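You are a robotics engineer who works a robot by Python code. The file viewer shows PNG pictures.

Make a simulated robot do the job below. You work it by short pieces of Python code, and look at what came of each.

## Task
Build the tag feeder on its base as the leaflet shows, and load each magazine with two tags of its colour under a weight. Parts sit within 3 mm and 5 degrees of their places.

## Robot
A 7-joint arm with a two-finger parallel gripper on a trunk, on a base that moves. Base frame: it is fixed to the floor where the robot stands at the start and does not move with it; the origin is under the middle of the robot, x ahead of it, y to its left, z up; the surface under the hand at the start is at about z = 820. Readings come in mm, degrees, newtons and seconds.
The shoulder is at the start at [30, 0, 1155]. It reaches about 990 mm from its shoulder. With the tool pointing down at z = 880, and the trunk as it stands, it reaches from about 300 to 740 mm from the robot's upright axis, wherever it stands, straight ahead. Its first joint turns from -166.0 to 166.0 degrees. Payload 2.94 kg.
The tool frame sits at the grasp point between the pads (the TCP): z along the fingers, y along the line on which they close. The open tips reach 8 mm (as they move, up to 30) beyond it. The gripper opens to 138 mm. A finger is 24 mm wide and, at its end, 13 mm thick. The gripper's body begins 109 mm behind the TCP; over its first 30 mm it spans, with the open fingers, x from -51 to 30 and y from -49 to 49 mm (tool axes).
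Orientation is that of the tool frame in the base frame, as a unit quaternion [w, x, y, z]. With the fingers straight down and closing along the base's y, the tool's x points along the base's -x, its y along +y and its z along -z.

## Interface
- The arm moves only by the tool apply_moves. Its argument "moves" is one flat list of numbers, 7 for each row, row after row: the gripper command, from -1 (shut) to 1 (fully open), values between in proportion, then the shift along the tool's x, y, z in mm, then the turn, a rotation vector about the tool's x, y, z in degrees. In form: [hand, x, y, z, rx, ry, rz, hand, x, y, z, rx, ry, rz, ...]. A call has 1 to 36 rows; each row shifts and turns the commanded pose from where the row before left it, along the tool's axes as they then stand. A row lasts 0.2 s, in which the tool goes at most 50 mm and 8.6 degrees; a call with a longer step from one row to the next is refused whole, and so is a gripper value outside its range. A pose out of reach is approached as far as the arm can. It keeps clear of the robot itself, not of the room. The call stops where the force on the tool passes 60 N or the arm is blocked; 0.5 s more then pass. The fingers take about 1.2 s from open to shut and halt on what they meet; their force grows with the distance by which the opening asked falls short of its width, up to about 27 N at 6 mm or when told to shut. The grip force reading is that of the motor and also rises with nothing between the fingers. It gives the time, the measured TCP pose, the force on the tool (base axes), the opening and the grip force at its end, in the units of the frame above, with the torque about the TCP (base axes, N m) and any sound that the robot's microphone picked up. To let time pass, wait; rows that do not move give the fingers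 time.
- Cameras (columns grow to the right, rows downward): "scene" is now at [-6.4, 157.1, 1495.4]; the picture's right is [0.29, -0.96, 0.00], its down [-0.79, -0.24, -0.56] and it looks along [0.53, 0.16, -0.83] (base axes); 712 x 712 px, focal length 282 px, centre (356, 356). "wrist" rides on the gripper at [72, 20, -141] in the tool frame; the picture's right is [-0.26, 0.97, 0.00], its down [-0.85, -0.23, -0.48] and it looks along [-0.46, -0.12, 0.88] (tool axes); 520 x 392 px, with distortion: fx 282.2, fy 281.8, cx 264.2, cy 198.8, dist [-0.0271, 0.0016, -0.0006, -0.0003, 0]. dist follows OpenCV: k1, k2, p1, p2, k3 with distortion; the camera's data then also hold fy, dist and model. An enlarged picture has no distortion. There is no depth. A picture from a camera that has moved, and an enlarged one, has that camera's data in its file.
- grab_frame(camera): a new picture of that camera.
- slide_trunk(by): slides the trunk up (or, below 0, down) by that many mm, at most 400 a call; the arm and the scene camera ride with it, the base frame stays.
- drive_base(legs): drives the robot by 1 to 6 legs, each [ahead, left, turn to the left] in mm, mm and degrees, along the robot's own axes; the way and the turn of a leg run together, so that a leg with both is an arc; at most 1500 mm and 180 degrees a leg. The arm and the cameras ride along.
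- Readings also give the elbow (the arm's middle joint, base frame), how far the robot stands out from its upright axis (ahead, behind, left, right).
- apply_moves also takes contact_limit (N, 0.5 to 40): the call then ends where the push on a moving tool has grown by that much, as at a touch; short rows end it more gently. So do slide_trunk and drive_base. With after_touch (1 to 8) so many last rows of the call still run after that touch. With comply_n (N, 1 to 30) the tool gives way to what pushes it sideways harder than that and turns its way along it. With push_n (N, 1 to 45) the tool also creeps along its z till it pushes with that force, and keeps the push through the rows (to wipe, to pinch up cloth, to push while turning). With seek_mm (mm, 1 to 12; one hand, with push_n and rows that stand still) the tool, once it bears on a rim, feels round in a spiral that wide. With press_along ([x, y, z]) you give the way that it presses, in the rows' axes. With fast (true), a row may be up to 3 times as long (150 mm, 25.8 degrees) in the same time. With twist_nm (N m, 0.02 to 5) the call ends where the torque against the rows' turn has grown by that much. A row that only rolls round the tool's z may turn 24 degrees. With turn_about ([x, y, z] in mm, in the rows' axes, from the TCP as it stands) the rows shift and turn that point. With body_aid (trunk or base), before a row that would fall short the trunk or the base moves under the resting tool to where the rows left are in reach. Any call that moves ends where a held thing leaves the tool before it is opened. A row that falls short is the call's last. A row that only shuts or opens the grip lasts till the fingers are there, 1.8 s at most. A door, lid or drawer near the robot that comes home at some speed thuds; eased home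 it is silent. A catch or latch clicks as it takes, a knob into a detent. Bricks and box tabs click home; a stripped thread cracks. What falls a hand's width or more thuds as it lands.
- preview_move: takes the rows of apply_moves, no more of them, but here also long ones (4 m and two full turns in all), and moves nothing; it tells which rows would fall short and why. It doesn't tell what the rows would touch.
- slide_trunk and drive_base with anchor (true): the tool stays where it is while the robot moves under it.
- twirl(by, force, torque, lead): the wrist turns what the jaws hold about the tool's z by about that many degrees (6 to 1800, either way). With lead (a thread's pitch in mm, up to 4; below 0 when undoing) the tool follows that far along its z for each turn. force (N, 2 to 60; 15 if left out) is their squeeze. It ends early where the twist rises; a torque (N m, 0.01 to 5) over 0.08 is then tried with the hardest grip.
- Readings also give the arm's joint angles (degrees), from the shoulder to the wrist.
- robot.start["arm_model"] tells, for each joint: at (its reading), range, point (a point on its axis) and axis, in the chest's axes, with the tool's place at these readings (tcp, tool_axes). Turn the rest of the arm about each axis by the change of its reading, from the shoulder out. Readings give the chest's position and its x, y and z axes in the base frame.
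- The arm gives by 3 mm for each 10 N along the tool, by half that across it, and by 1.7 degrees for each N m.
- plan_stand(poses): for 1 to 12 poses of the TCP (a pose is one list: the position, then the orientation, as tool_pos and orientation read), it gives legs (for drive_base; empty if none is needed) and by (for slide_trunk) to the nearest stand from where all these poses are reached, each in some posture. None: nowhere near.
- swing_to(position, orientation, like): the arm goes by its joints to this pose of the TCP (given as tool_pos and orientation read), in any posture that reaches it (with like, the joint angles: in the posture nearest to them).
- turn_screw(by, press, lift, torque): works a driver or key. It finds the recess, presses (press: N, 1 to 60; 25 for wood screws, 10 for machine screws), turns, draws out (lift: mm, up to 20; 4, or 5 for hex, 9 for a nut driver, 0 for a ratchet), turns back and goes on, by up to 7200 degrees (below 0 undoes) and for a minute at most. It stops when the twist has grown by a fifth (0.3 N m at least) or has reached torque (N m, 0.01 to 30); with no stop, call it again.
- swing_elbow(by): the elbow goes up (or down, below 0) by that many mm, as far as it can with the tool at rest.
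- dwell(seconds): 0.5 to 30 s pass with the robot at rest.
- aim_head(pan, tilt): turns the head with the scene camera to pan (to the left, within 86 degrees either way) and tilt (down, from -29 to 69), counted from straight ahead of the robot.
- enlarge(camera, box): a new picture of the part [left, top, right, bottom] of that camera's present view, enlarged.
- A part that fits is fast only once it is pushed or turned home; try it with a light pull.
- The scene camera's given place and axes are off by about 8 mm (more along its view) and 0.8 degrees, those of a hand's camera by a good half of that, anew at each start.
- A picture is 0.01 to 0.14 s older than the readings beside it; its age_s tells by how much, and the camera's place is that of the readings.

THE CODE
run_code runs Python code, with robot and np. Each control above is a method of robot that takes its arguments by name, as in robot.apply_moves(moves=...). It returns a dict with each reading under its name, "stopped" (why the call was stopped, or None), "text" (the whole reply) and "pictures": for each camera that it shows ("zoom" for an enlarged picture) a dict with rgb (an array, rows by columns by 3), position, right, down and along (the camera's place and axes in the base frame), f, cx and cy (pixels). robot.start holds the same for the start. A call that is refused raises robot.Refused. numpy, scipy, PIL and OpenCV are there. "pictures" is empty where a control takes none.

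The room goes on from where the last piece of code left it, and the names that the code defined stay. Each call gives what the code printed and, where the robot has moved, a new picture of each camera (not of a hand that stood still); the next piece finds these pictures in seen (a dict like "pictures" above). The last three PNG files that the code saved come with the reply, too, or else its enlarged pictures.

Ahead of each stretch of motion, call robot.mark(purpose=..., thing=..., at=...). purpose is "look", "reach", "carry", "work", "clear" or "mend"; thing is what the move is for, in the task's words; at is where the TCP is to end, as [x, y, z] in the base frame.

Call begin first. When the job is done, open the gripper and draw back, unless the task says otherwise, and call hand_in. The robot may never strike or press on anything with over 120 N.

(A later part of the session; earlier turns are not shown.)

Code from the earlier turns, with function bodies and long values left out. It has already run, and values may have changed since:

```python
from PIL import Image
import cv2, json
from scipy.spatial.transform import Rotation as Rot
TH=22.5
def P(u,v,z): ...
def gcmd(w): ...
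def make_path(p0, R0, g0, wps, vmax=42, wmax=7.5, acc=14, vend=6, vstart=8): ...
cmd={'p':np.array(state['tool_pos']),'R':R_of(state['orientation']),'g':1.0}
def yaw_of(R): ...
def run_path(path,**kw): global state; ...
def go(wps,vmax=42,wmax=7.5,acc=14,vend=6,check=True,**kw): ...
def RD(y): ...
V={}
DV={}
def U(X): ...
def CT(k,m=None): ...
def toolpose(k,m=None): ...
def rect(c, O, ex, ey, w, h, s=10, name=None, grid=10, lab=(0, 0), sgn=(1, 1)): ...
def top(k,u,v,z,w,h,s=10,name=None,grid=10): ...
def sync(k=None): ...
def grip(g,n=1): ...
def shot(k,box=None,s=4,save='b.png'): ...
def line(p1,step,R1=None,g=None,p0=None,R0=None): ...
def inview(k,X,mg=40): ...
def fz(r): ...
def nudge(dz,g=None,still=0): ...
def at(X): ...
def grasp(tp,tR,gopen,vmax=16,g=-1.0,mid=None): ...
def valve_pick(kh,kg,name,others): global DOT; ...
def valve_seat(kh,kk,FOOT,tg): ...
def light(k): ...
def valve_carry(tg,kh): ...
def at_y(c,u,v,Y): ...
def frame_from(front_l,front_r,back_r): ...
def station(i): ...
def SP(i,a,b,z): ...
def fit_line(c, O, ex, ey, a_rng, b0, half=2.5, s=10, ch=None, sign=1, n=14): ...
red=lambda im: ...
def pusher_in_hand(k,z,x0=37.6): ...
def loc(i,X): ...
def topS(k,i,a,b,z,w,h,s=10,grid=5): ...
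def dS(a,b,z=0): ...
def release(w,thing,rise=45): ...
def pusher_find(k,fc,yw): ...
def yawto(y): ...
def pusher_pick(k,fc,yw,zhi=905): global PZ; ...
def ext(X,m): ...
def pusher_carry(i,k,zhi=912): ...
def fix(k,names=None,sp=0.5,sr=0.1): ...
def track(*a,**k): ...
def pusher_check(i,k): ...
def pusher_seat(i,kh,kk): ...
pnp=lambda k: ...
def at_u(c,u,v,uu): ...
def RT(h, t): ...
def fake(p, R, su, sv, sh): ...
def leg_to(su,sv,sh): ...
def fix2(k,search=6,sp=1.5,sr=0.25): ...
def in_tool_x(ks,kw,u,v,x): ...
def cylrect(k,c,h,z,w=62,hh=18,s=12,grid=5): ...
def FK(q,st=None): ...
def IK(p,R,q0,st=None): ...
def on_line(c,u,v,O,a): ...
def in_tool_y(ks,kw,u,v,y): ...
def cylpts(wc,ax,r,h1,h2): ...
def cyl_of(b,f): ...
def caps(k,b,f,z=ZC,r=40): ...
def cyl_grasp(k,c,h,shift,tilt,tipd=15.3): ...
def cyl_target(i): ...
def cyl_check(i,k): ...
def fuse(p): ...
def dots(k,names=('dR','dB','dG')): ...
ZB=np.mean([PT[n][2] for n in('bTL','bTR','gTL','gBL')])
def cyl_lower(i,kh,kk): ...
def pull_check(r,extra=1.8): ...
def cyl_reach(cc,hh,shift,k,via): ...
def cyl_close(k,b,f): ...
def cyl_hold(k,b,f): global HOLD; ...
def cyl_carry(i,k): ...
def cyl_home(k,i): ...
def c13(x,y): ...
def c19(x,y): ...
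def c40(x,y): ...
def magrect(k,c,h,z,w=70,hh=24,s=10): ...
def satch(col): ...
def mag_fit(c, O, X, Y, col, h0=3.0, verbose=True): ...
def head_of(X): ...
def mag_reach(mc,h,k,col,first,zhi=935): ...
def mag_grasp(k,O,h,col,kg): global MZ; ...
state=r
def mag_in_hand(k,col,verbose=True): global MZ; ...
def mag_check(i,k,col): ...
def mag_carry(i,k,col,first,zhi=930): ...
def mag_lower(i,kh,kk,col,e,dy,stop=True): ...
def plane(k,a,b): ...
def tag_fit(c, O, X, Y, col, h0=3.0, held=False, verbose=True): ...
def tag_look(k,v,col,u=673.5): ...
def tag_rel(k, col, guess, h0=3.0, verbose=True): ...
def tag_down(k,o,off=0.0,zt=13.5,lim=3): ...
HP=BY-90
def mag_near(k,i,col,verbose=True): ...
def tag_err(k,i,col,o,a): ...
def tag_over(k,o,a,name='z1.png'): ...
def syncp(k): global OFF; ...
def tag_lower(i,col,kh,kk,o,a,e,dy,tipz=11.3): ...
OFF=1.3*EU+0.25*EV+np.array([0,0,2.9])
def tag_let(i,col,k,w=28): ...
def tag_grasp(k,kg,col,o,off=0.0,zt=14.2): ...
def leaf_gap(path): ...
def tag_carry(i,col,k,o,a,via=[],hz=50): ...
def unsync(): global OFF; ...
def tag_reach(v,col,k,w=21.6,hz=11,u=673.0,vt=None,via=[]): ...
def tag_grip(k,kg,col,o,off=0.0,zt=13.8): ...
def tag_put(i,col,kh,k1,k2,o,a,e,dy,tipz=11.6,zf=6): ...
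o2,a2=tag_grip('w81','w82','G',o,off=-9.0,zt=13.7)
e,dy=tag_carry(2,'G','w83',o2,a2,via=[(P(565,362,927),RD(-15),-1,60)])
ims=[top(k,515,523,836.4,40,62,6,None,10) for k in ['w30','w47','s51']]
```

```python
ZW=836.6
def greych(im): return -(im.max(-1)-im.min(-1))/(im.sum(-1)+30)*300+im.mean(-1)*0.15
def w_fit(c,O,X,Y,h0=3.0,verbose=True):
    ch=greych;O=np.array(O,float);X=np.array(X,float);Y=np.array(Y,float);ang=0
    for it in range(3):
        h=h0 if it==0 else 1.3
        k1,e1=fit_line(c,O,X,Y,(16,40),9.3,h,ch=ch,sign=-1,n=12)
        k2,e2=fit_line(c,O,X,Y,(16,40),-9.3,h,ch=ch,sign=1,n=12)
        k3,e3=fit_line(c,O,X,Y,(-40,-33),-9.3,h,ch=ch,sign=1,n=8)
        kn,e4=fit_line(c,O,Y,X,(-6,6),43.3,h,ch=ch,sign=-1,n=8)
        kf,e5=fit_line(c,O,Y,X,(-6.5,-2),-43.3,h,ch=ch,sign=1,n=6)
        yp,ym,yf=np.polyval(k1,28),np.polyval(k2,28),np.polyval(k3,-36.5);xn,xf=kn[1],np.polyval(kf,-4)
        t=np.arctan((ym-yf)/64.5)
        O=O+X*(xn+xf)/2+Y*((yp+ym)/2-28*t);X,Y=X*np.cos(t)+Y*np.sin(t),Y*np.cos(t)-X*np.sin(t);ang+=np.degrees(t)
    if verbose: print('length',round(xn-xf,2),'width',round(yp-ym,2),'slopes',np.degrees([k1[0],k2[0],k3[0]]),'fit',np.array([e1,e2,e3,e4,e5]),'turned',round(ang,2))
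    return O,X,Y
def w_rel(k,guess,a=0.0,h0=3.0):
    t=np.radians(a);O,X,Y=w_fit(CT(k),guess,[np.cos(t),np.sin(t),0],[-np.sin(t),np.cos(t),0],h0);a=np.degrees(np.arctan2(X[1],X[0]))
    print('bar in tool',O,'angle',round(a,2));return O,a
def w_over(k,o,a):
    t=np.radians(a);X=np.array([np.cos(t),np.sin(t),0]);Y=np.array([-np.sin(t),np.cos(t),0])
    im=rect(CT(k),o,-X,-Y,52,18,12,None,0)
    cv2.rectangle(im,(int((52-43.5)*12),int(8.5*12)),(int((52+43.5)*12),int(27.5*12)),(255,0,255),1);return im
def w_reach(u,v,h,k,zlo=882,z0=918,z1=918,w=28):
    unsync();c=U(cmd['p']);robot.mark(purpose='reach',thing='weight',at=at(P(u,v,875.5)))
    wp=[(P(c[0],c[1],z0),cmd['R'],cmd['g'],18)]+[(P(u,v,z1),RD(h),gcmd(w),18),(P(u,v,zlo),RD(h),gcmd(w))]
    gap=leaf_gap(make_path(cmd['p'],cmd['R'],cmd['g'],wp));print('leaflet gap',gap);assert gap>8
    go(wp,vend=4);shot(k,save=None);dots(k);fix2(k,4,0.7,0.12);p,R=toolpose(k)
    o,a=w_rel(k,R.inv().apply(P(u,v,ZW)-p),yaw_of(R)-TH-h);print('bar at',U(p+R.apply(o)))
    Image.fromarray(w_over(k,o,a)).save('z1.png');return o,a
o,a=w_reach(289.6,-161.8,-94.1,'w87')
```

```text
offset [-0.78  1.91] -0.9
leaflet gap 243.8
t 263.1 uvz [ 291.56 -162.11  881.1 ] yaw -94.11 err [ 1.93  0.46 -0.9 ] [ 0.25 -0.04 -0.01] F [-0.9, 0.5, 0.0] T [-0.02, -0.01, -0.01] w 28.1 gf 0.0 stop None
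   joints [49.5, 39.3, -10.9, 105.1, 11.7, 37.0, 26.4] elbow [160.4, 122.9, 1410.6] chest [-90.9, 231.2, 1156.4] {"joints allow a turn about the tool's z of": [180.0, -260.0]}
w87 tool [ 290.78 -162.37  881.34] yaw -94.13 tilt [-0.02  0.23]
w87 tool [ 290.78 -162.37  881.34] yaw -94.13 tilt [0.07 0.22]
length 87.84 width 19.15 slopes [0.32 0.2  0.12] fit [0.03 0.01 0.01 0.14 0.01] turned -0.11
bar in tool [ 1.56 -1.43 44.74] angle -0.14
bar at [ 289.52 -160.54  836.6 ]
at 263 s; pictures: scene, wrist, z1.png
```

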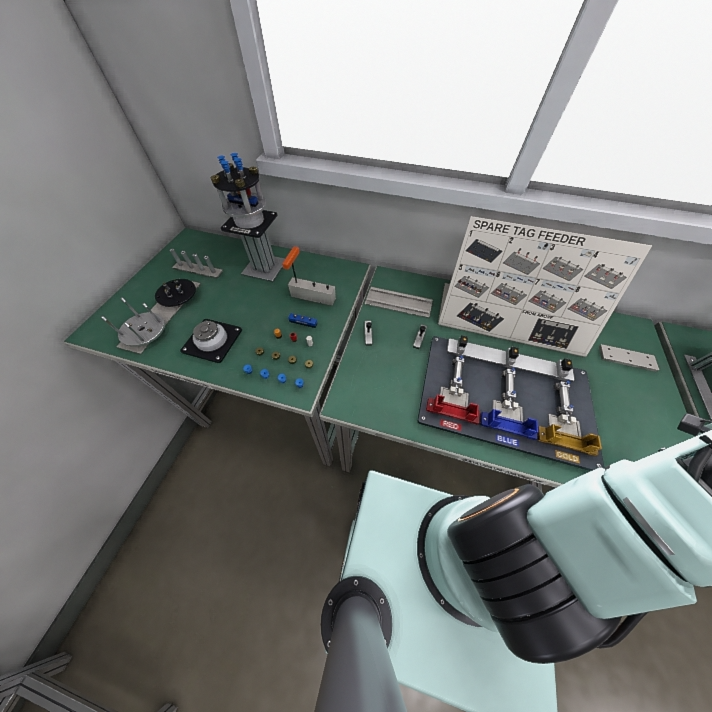

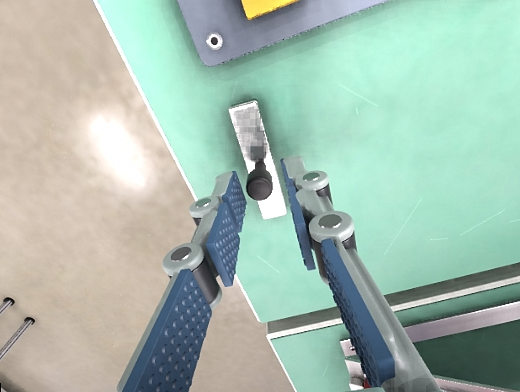

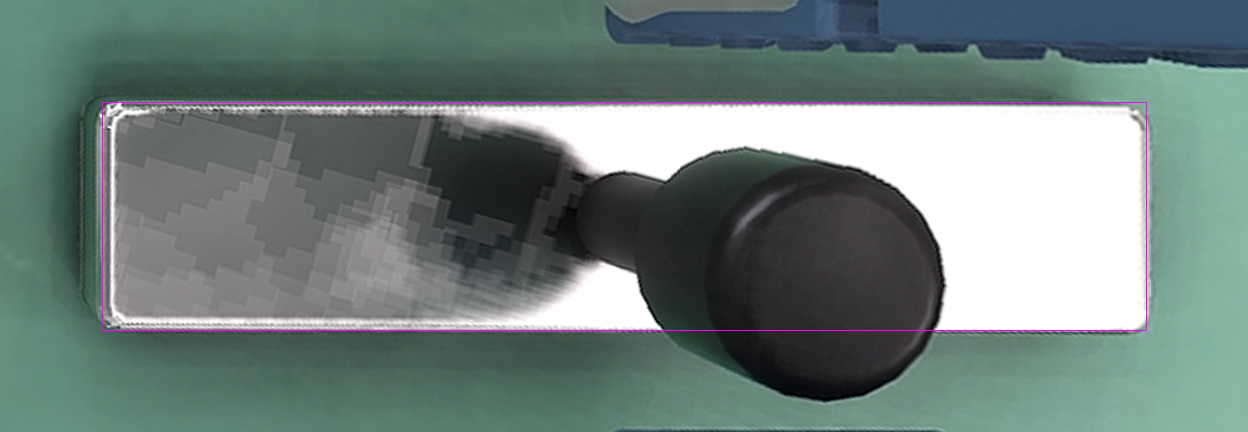

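```python
def w_grip(k,kg,o,a,zt=39.0):
    syncp(k);p,R=toolpose(k);T=p+R.apply(o)+[0,0,zt]
    r=run_path(line(T,2.5)+[(T,cmd['R'],cmd['g']),(T,cmd['R'],-1)])
    shot(kg,[100,0,440,280],save=None);DV[kg]=DV.get(k,np.zeros(6));p,R=toolpose(kg);o2,a2=w_rel(kg,[0,0,p[2]-ZW],a)
    Image.fromarray(w_over(kg,o2,a2)).save('z1.png');assert 10<r['width']<17
    return o2,a2
o2,a2=w_grip('w87','w88',o,a)
```

```text
t 264.6 uvz [ 289.91 -159.81  874.4 ] yaw -94.11 err [ 0.08  0.83 -1.2 ] [ 0.09 -0.07  0.02] F [0.2, -0.2, 0.0] T [0.01, 0.06, -0.01] w 15.9 gf 26.9 stop None
   joints [49.6, 39.6, -10.8, 105.7, 11.9, 35.9, 26.2] elbow [162.4, 122.6, 1413.1] chest [-90.8, 231.2, 1156.4] {'mean force': [-0.01, 0.4, 0.1], "joints allow a turn about the tool's z of": [180.0, -260.0]}
w88 tool [ 289.13 -160.56  874.9 ] yaw -94.11 tilt [0.06 0.18]
length 87.3 width 19.02 slopes [0.42 0.19 0.01] fit [0.02 0.01 0.01 0.14 0.08] turned -0.03
bar in tool [-0.05  0.52 38.3 ] angle -0.17
at 265 s; pictures: scene, wrist, z1.png
```

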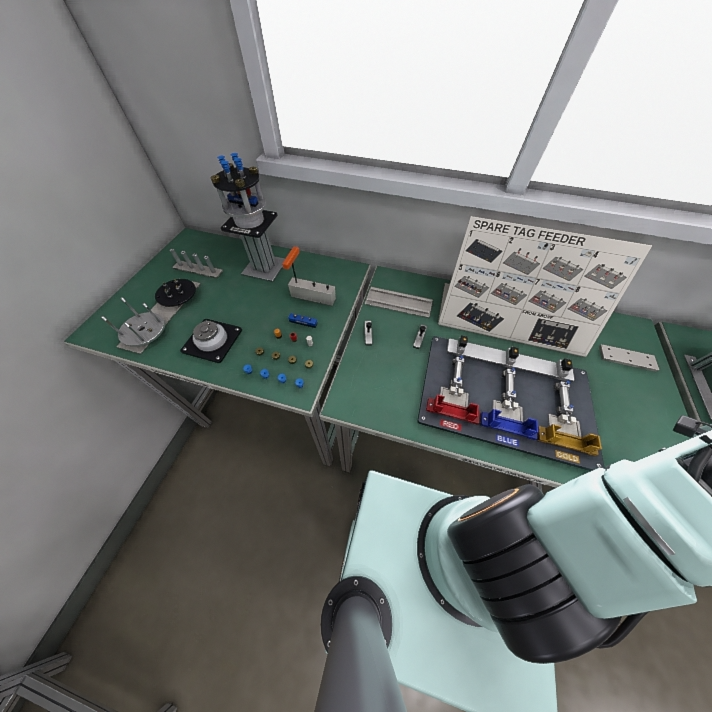

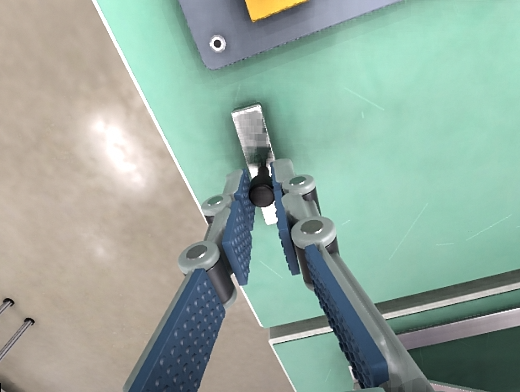

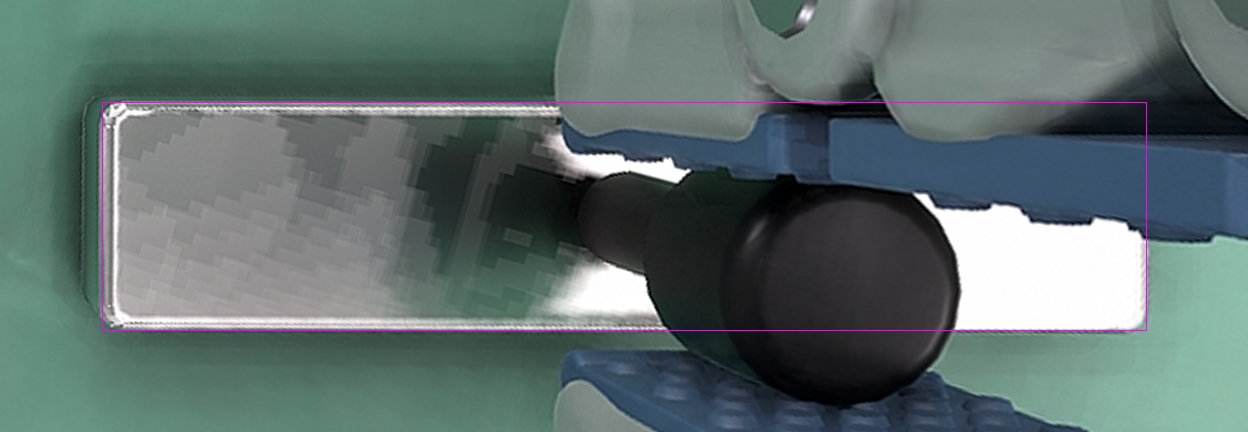

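```python
def w_err(k,i,col,o,a):
    p,R=toolpose(k);da,db=mag_near(k,i,col);e=loc(i,p+R.apply(o+[0,0,8.2]))-[da,db,ZB];dy=yaw_of(R)-TH-a-HP
    print('bar bottom',e,'yaw',round(dy,2));return e,dy
def w_carry(i,col,k,o,a,z0=948,z1=950,via=[],hz=50,b0=30):
    unsync();c=U(cmd['p']);Rp=RD(HP+a);d=Rp.apply([o[0],o[1],0])
    H=SP(i,0,0,ZB+hz+8.2+o[2])-d;T=np.r_[H[:2],ZB+6+8.2+o[2]]
    robot.mark(purpose='carry',thing='weight',at=at(T))
    go([(P(c[0],c[1],z0),cmd['R'],-1,b0)]+via+[(np.r_[H[:2],z1],Rp,-1,16),(H,Rp,-1)],vmax=36,acc=11,vend=4)
    shot(k,save=None);dots(k);fix2(k,4,0.7,0.12)
    Image.fromarray(w_over(k,o,a)).save('z1.png');Image.fromarray(topS(k,i,0,0,ZB+10,72,26,9,5)).save('z2.png')
    o3,a3=w_rel(k,o,a,1.5)
    return w_err(k,i,col,o,a),o3,a3
(e,dy),o3,a3=w_carry(2,'G','w89',o2,a2,b0=22)
```

```text
offset [-0.62  3.03] -0.66
t 267.0 uvz [329.82 -14.85 936.8 ] yaw -90.33 err [ 0.83 -0.41  0.03] [0.19 0.28 0.16] F [0.2, 0.3, -1.5] T [0.0, 0.0, 0.05] w 15.9 gf 26.9 stop None
   joints [31.6, 22.8, -11.6, 122.6, 8.0, 35.6, 41.4] elbow [104.8, 205.7, 1473.9] chest [-90.7, 231.2, 1156.4] {"joints allow a turn about the tool's z of": [180.0, -280.0]}
w89 tool [329.84 -14.91 936.85] yaw -90.4 tilt [-0.28  0.25]
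w89 n 6 DV [ 0.3  -0.07 -0.24 -0.01 -0.04 -0.01] err mean 0.2 max 0.3
w89 tool [330.16 -15.14 936.61] yaw -90.41 tilt [-0.13  0.32]
length 87.51 width 19.64 slopes [ 0.2  -0.17 -2.82] fit [0.01 0.05 0.05 0.02 0.16] turned 0.13
bar in tool [-0.02  0.79 38.3 ] angle -0.04
magazine at 0.31 0.47 width 34.41 end slope 0.19 [0.02 0.   0.03]
bar bottom [ 0.53 -1.19 49.84] yaw 0.07
at 267 s; pictures: scene, wrist, z1.png, z2.png
```

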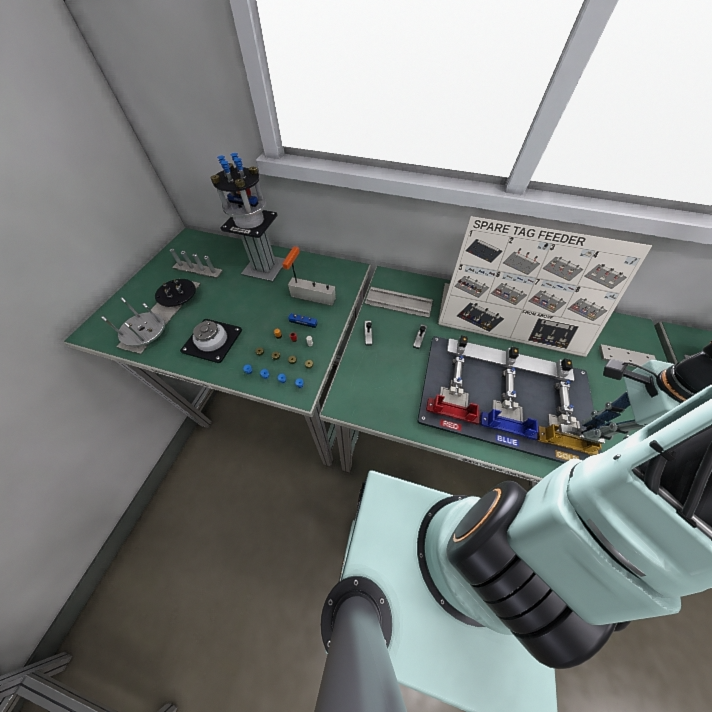

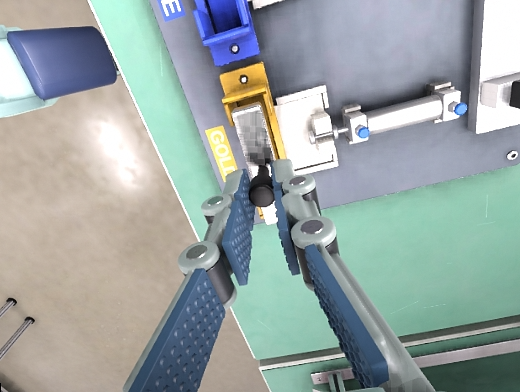

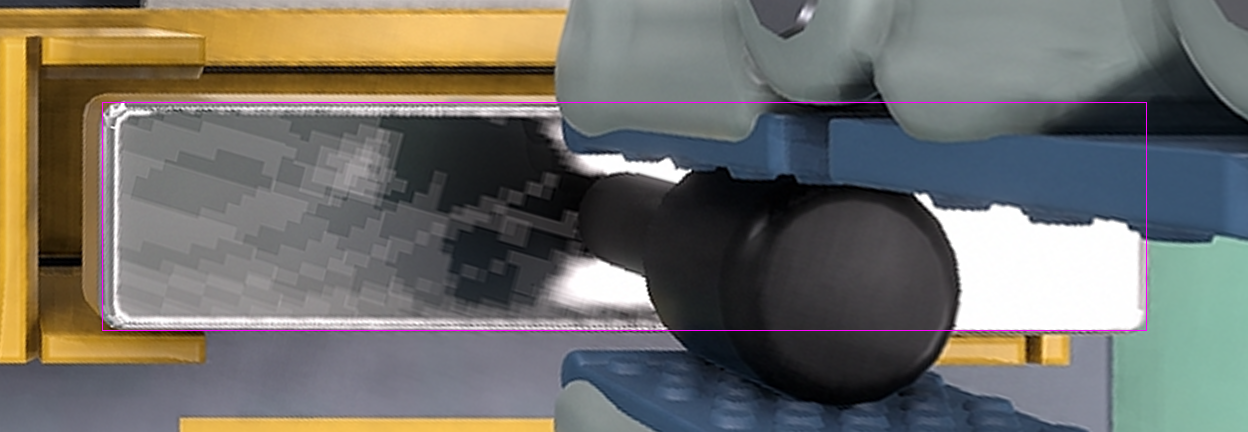

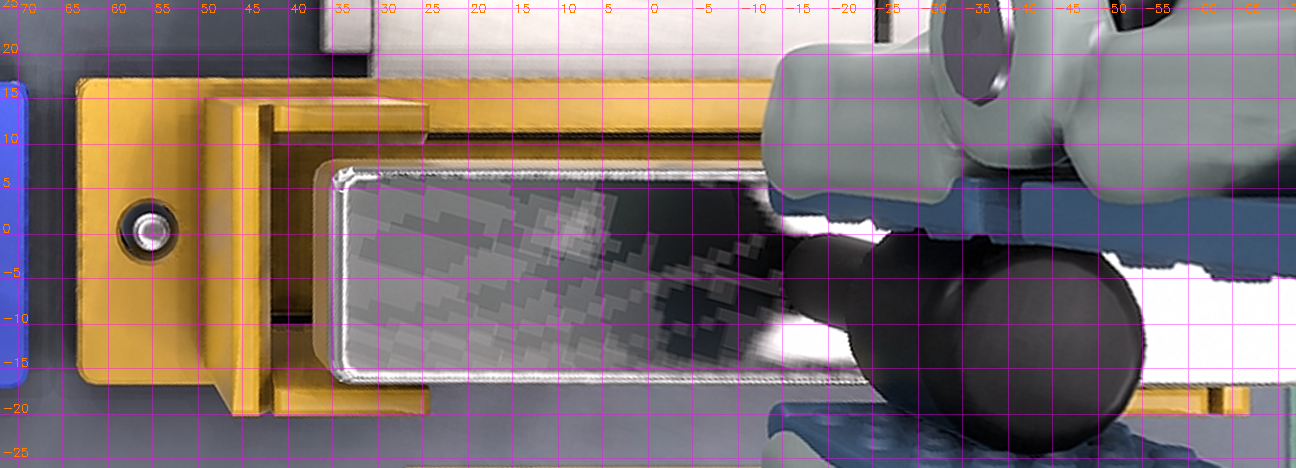

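```python
def w_lower(i,col,kh,kk,o,a,e,dy):
    syncp(kh);Rn=Rot.from_euler('z',-dy,degrees=True)*cmd['R'] if abs(dy)>0.4 else cmd['R']
    A=cmd['p']+dS(-e[0],-e[1],44-e[2]);B=A-[0,0,8];Cc=A-[0,0,34];T=A-[0,0,41]
    r=run_path(line(A,2.2,R1=Rn)+line(B,2.7,p0=A,R0=Rn)+line(Cc,4.4,p0=B,R0=Rn)+line(T,1.8,p0=Cc,R0=Rn),contact_limit=4)
    if r['stopped']: OFF[2]=0
    shot(kk,[120,0,440,290],save=None);fix(kk,None,0.7,0.12);Image.fromarray(V[kk]['rgb']).save('z1.png');return w_err(kk,i,col,o,a)
e2,dy2=w_lower(2,'G','w89','w90',o2,a2,e*np.array([1.2,0.9,1]),dy)
```

```text
t 270.7 uvz [330.16 -15.09 892.2 ] yaw -90.33 err [ 0.97 -0.72  2.43] [0.19 0.29 0.09] F [0.0, 0.1, 0.6] T [-0.01, 0.03, 0.02] w 15.9 gf 26.5 stop stopped in row 16: the force on the tool changed by as much as was asked; the commanded pose now lies on the row's line, as far along as the tool got
   joints [32.9, 28.7, -10.1, 123.4, 10.3, 29.0, 39.4] elbow [137.5, 200.9, 1453.2] chest [-90.9, 231.2, 1156.4] {"joints allow a turn about the tool's z of": [180.0, -280.0], 'stopped in row 16': "the force on the tool changed by as much as was asked; the commanded pose now lies on the row's line, as far along as the tool got"}
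w90 tool [329.58 -14.56 892.74] yaw -90.36 tilt [-0.25  0.18]
w90 n 5 DV [ 0.38  0.1   0.33  0.01 -0.02  0.  ] err mean 0.49 max 1.0
w90 tool [330.03 -14.62 893.07] yaw -90.36 tilt [-0.14  0.26]
magazine at 0.4 0.42 width 34.32 end slope 0.6 [0.   0.01 0.09]
bar bottom [ 0.3  -0.67  6.29] yaw 0.12
at 271 s; pictures: scene, wrist, z1.png
```

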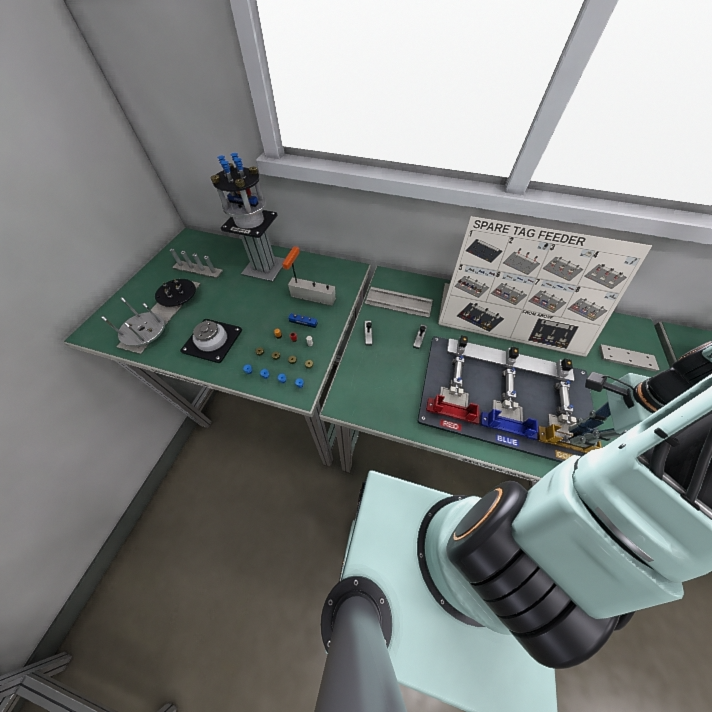

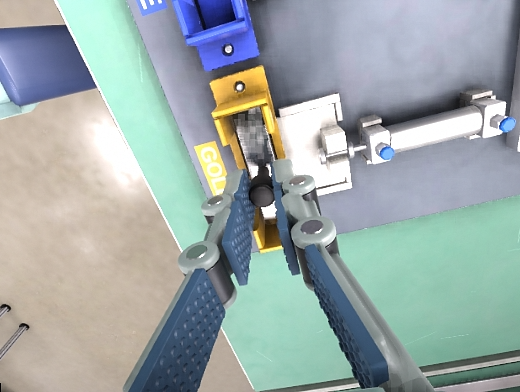

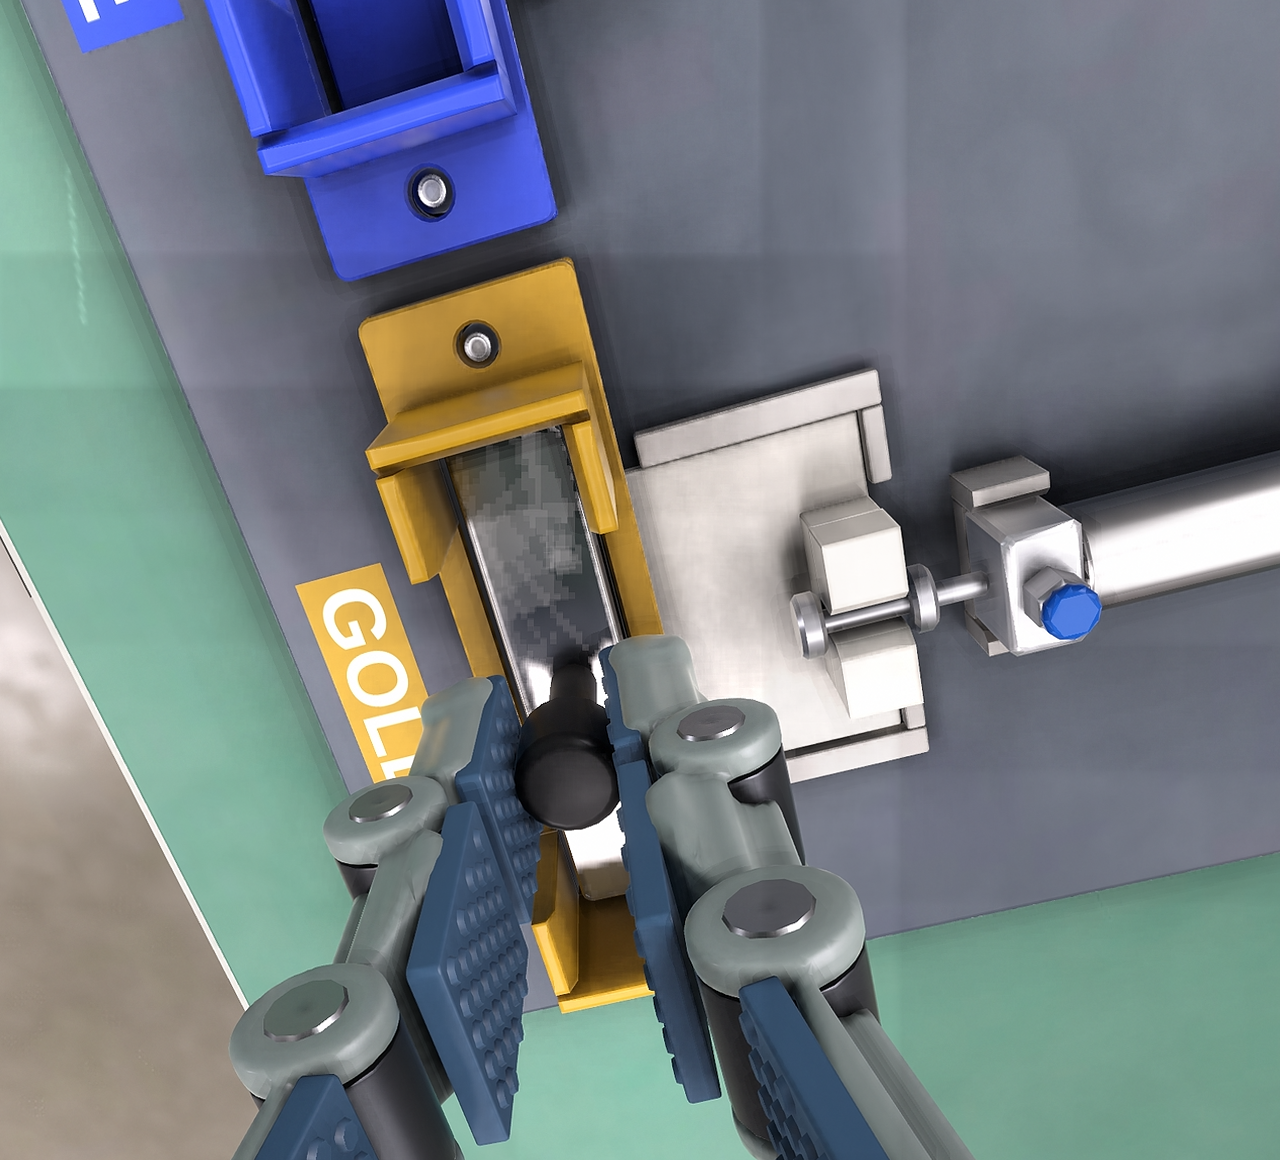

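```python
def w_let(k):
    robot.mark(purpose='clear',thing='weight',at=at(np.array(state['tool_pos'])+[0,0,45]))
    grip(gcmd(28));shot(k,[120,0,440,290],save=None);Image.fromarray(V[k]['rgb']).resize((640,580)).save('z3.png')
w_let('w91')
o,a=w_reach(549.5,363.0,-6.4,'w92',z0=938,z1=928)
```

```text
t 271.3 uvz [330.02 -15.15 892.2 ] yaw -90.33 err [-0.1 -0.1  0. ] [0. 0. 0.] F [-0.2, 0.5, 1.0] T [0.0, 0.01, -0.03] w 27.5 gf 0.1 stop None
   joints [32.9, 28.7, -10.1, 123.3, 10.3, 29.1, 39.4] elbow [137.5, 200.9, 1453.2] chest [-90.8, 231.2, 1156.4] {'mean force': [0.08, 0.29, -0.06], "joints allow a turn about the tool's z of": [180.0, -280.0]}
w91 tool [329.5  -14.58 892.69] yaw -90.36 tilt [-0.26  0.18]
offset [-0.86  2.61] 0.0
leaflet gap 47.0
t 275.0 uvz [551.77 361.57 883.1 ] yaw -6.51 err [ 2.64 -0.45  1.1 ] [-0.07 -0.36 -0.12] F [-0.1, -0.5, 0.0] T [-0.01, 0.0, 0.01] w 27.5 gf 0.1 stop None
   joints [-4.5, 43.6, 11.2, 95.5, -11.9, 41.8, 28.0] elbow [177.6, 370.6, 1392.0] chest [-90.5, 231.3, 1154.8] {"joints allow a turn about the tool's z of": [190.0, -230.0]}
w92 tool [551.78 362.04 883.08] yaw -6.62 tilt [ 0.34 -0.03]
w92 n 3 DV [-0.47  0.67  0.45 -0.02 -0.01 -0.04] err mean 0.46 max 0.8
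w92 tool [551.59 362.76 883.54] yaw -6.65 tilt [ 0.3  -0.17]
length 87.12 width 19.09 slopes [0.33 0.36 0.04] fit [0.05 0.01 0.01 0.07 0.02] turned -0.24
bar in tool [ 3.04 -0.43 46.93] angle -0.49
bar at [548.77 362.54 836.6 ]
at 275 s; pictures: scene, wrist, z3.png, z1.png
```

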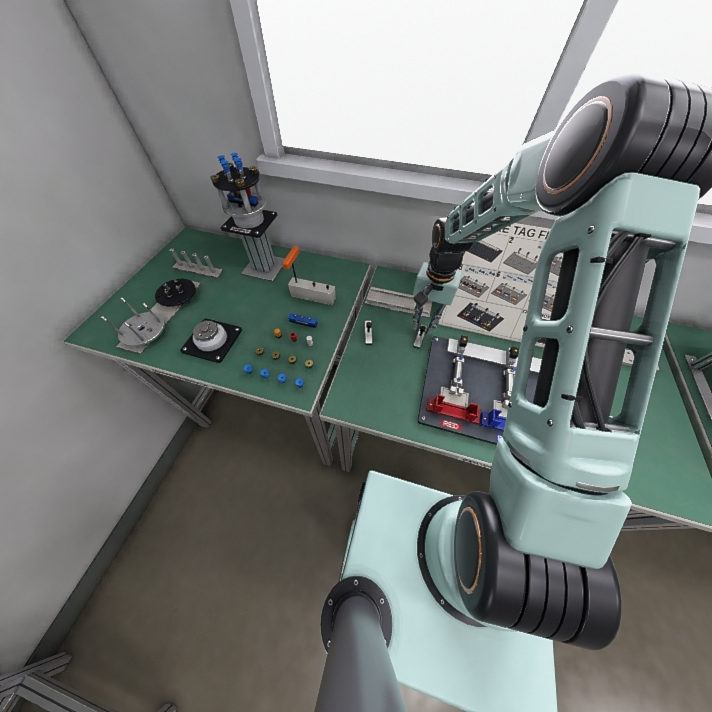

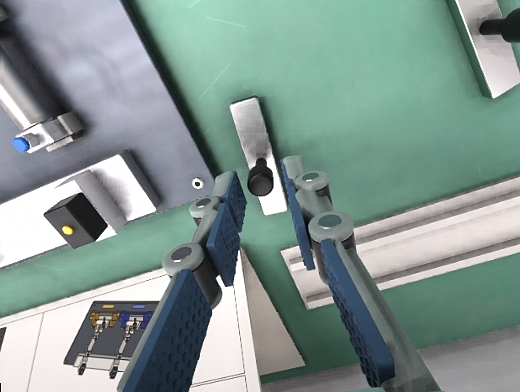

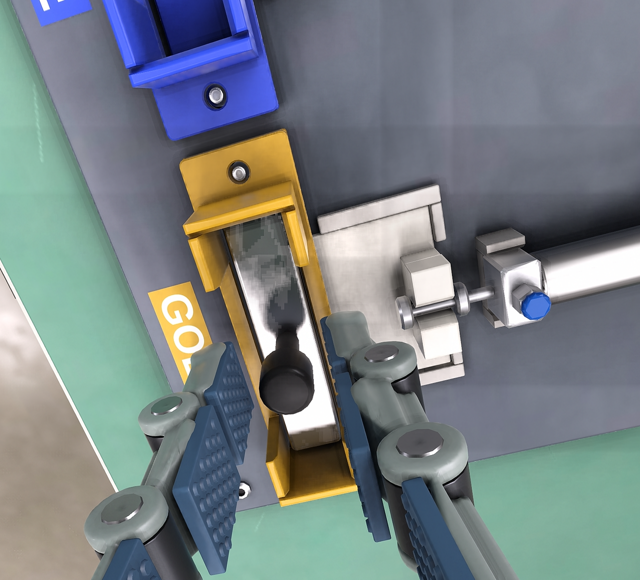

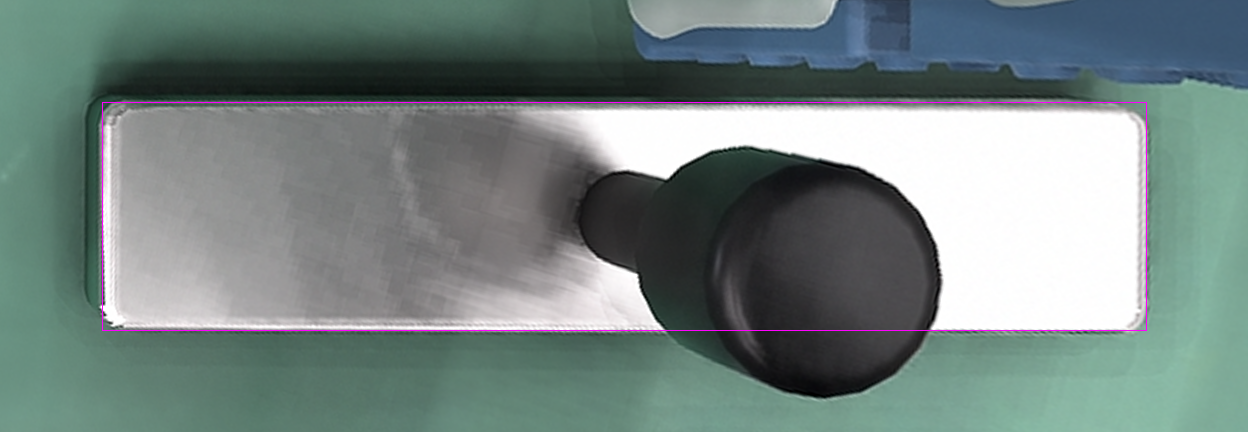

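```python
o2,a2=w_grip('w92','w93',o-np.array([0.4,0.2,0]),a)
```

```text
t 276.7 uvz [548.15 361.99 873.9 ] yaw -6.51 err [-0.8  -0.66 -1.7 ] [-0.07 -0.36  0.14] F [-0.6, 0.1, 0.7] T [0.0, 0.01, -0.02] w 15.8 gf 26.3 stop None
   joints [-4.7, 44.3, 10.9, 96.2, -12.1, 40.5, 28.2] elbow [179.4, 372.7, 1390.0] chest [-90.3, 231.3, 1154.8] {'mean force': [-0.17, 0.02, 0.21], "joints allow a turn about the tool's z of": [200.0, -230.0]}
w93 tool [548.45 362.41 873.97] yaw -6.64 tilt [ 0.29 -0.05]
length 87.13 width 19.06 slopes [0.36 0.31 0.12] fit [0.03 0.01 0.01 0.12 0.06] turned -0.04
bar in tool [ 0.43  0.55 37.83] angle -0.53
at 277 s; pictures: scene, wrist, z1.png
```

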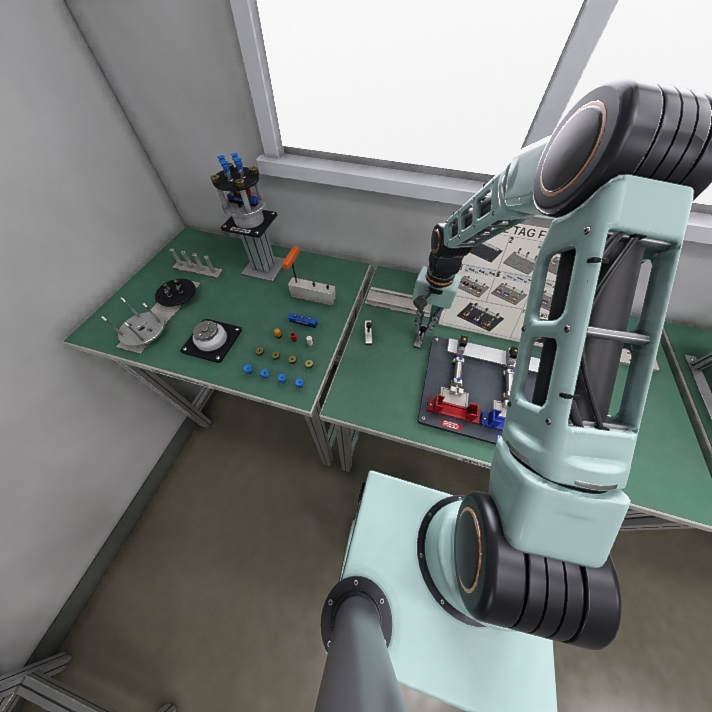

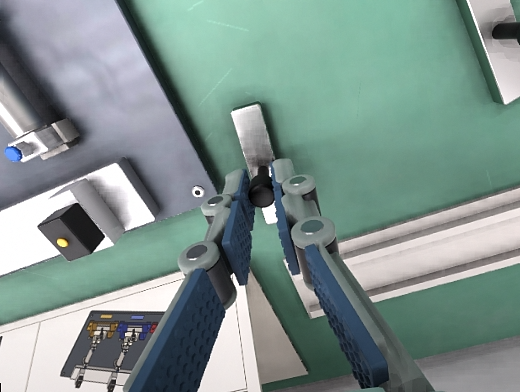

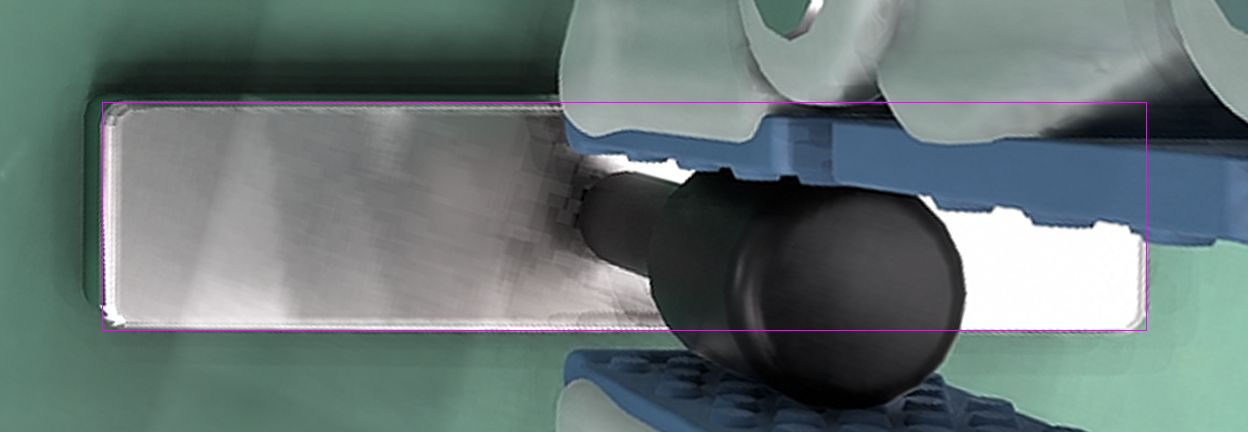

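```python
(e,dy),o3,a3=w_carry(1,'B','w94',o2,a2,z0=950,z1=950)
```

```text
offset [0.29 3.36] 1.54
t 280.6 uvz [332.   116.63 934.8 ] yaw -90.74 err [ 2.23  0.12 -1.5 ] [-0.22 -0.13  0.11] F [0.1, 0.5, -1.4] T [-0.02, -0.08, 0.0] w 15.8 gf 26.8 stop None
   joints [12.7, 14.8, -11.8, 136.0, 5.7, 29.6, 61.5] elbow [63.4, 256.4, 1494.8] chest [-90.5, 231.3, 1154.8] {"joints allow a turn about the tool's z of": [170.0, -300.0]}
w94 tool [331.66 116.57 936.11] yaw -90.74 tilt [ 0.13 -0.13]
w94 n 15 DV [ 0.21  0.27 -0.12  0.03 -0.06  0.1 ] err mean 0.4 max 1.3
w94 tool [332.23 116.72 935.95] yaw -90.64 tilt [ 0.14 -0.17]
length 87.43 width 19.86 slopes [ 0.34 -0.2  -3.77] fit [0.04 0.02 0.08 0.01 0.13] turned 0.29
bar in tool [ 0.43  0.83 37.83] angle -0.25
magazine at 0.06 -0.27 width 34.35 end slope -0.03 [0.01 0.01 0.01]
bar bottom [ 2.39 -0.5  49.65] yaw 0.2
at 281 s; pictures: scene, wrist, z1.png, z2.png
```

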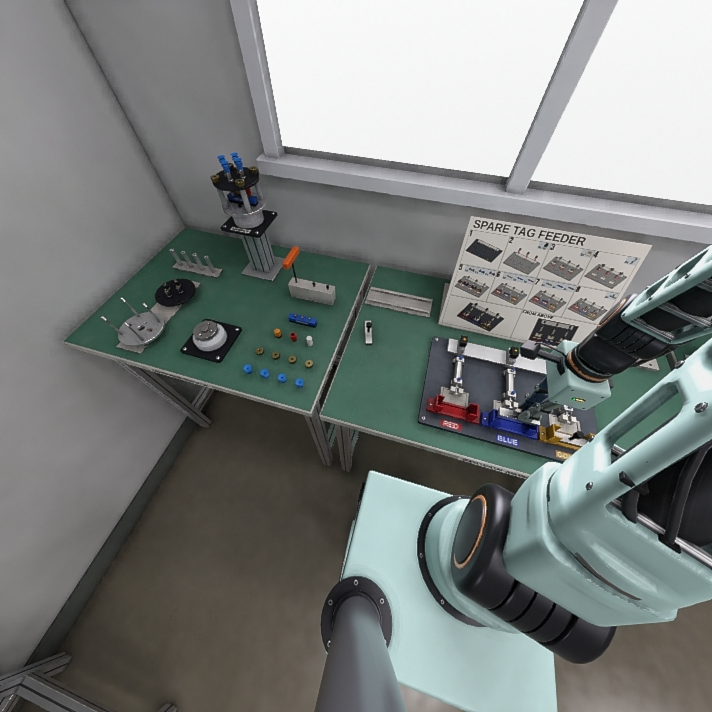

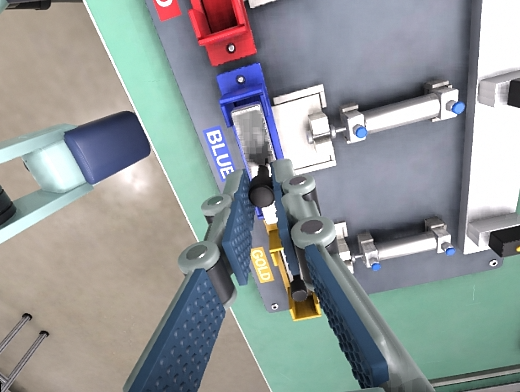

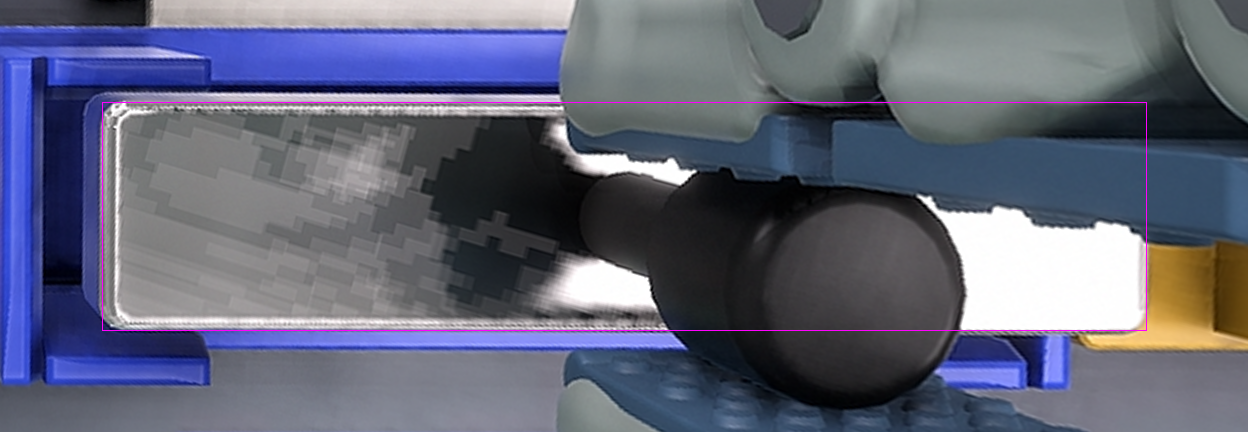

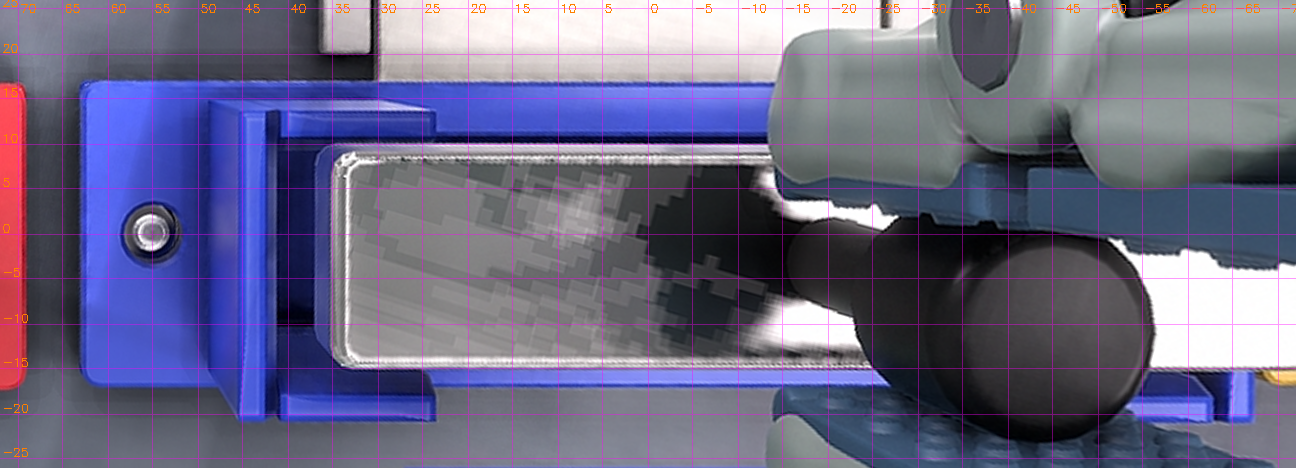

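```python
e2,dy2=w_lower(1,'B','w94','w95',o2,a2,e*np.array([1.05,1,1]),dy)
```

```text
t 284.5 uvz [330.96 116.73 892.  ] yaw -90.64 err [1.34 0.01 2.7 ] [-0.16 -0.03  0.  ] F [-0.2, 0.0, 0.6] T [-0.04, 0.0, 0.0] w 15.8 gf 26.7 stop stopped in row 16: the force on the tool changed by as much as was asked; the commanded pose now lies on the row's line, as far along as the tool got
   joints [14.9, 21.8, -9.5, 137.2, 9.2, 21.5, 58.1] elbow [99.9, 259.6, 1477.3] chest [-90.3, 231.3, 1154.8] {"joints allow a turn about the tool's z of": [170.0, -300.0], 'stopped in row 16': "the force on the tool changed by as much as was asked; the commanded pose now lies on the row's line, as far along as the tool got"}
w95 tool [330.03 116.98 892.56] yaw -90.66 tilt [ 0.05 -0.19]
w95 n 6 DV [-0.05  0.22 -0.41  0.06  0.    0.01] err mean 0.88 max 2.0
w95 tool [330.13 117.33 892.08] yaw -90.65 tilt [-0.   -0.14]
magazine at 0.11 -0.22 width 34.17 end slope -0.18 [0.02 0.01 0.01]
bar bottom [0.12 0.07 5.78] yaw 0.19
at 284 s; pictures: scene, wrist, z1.png
```

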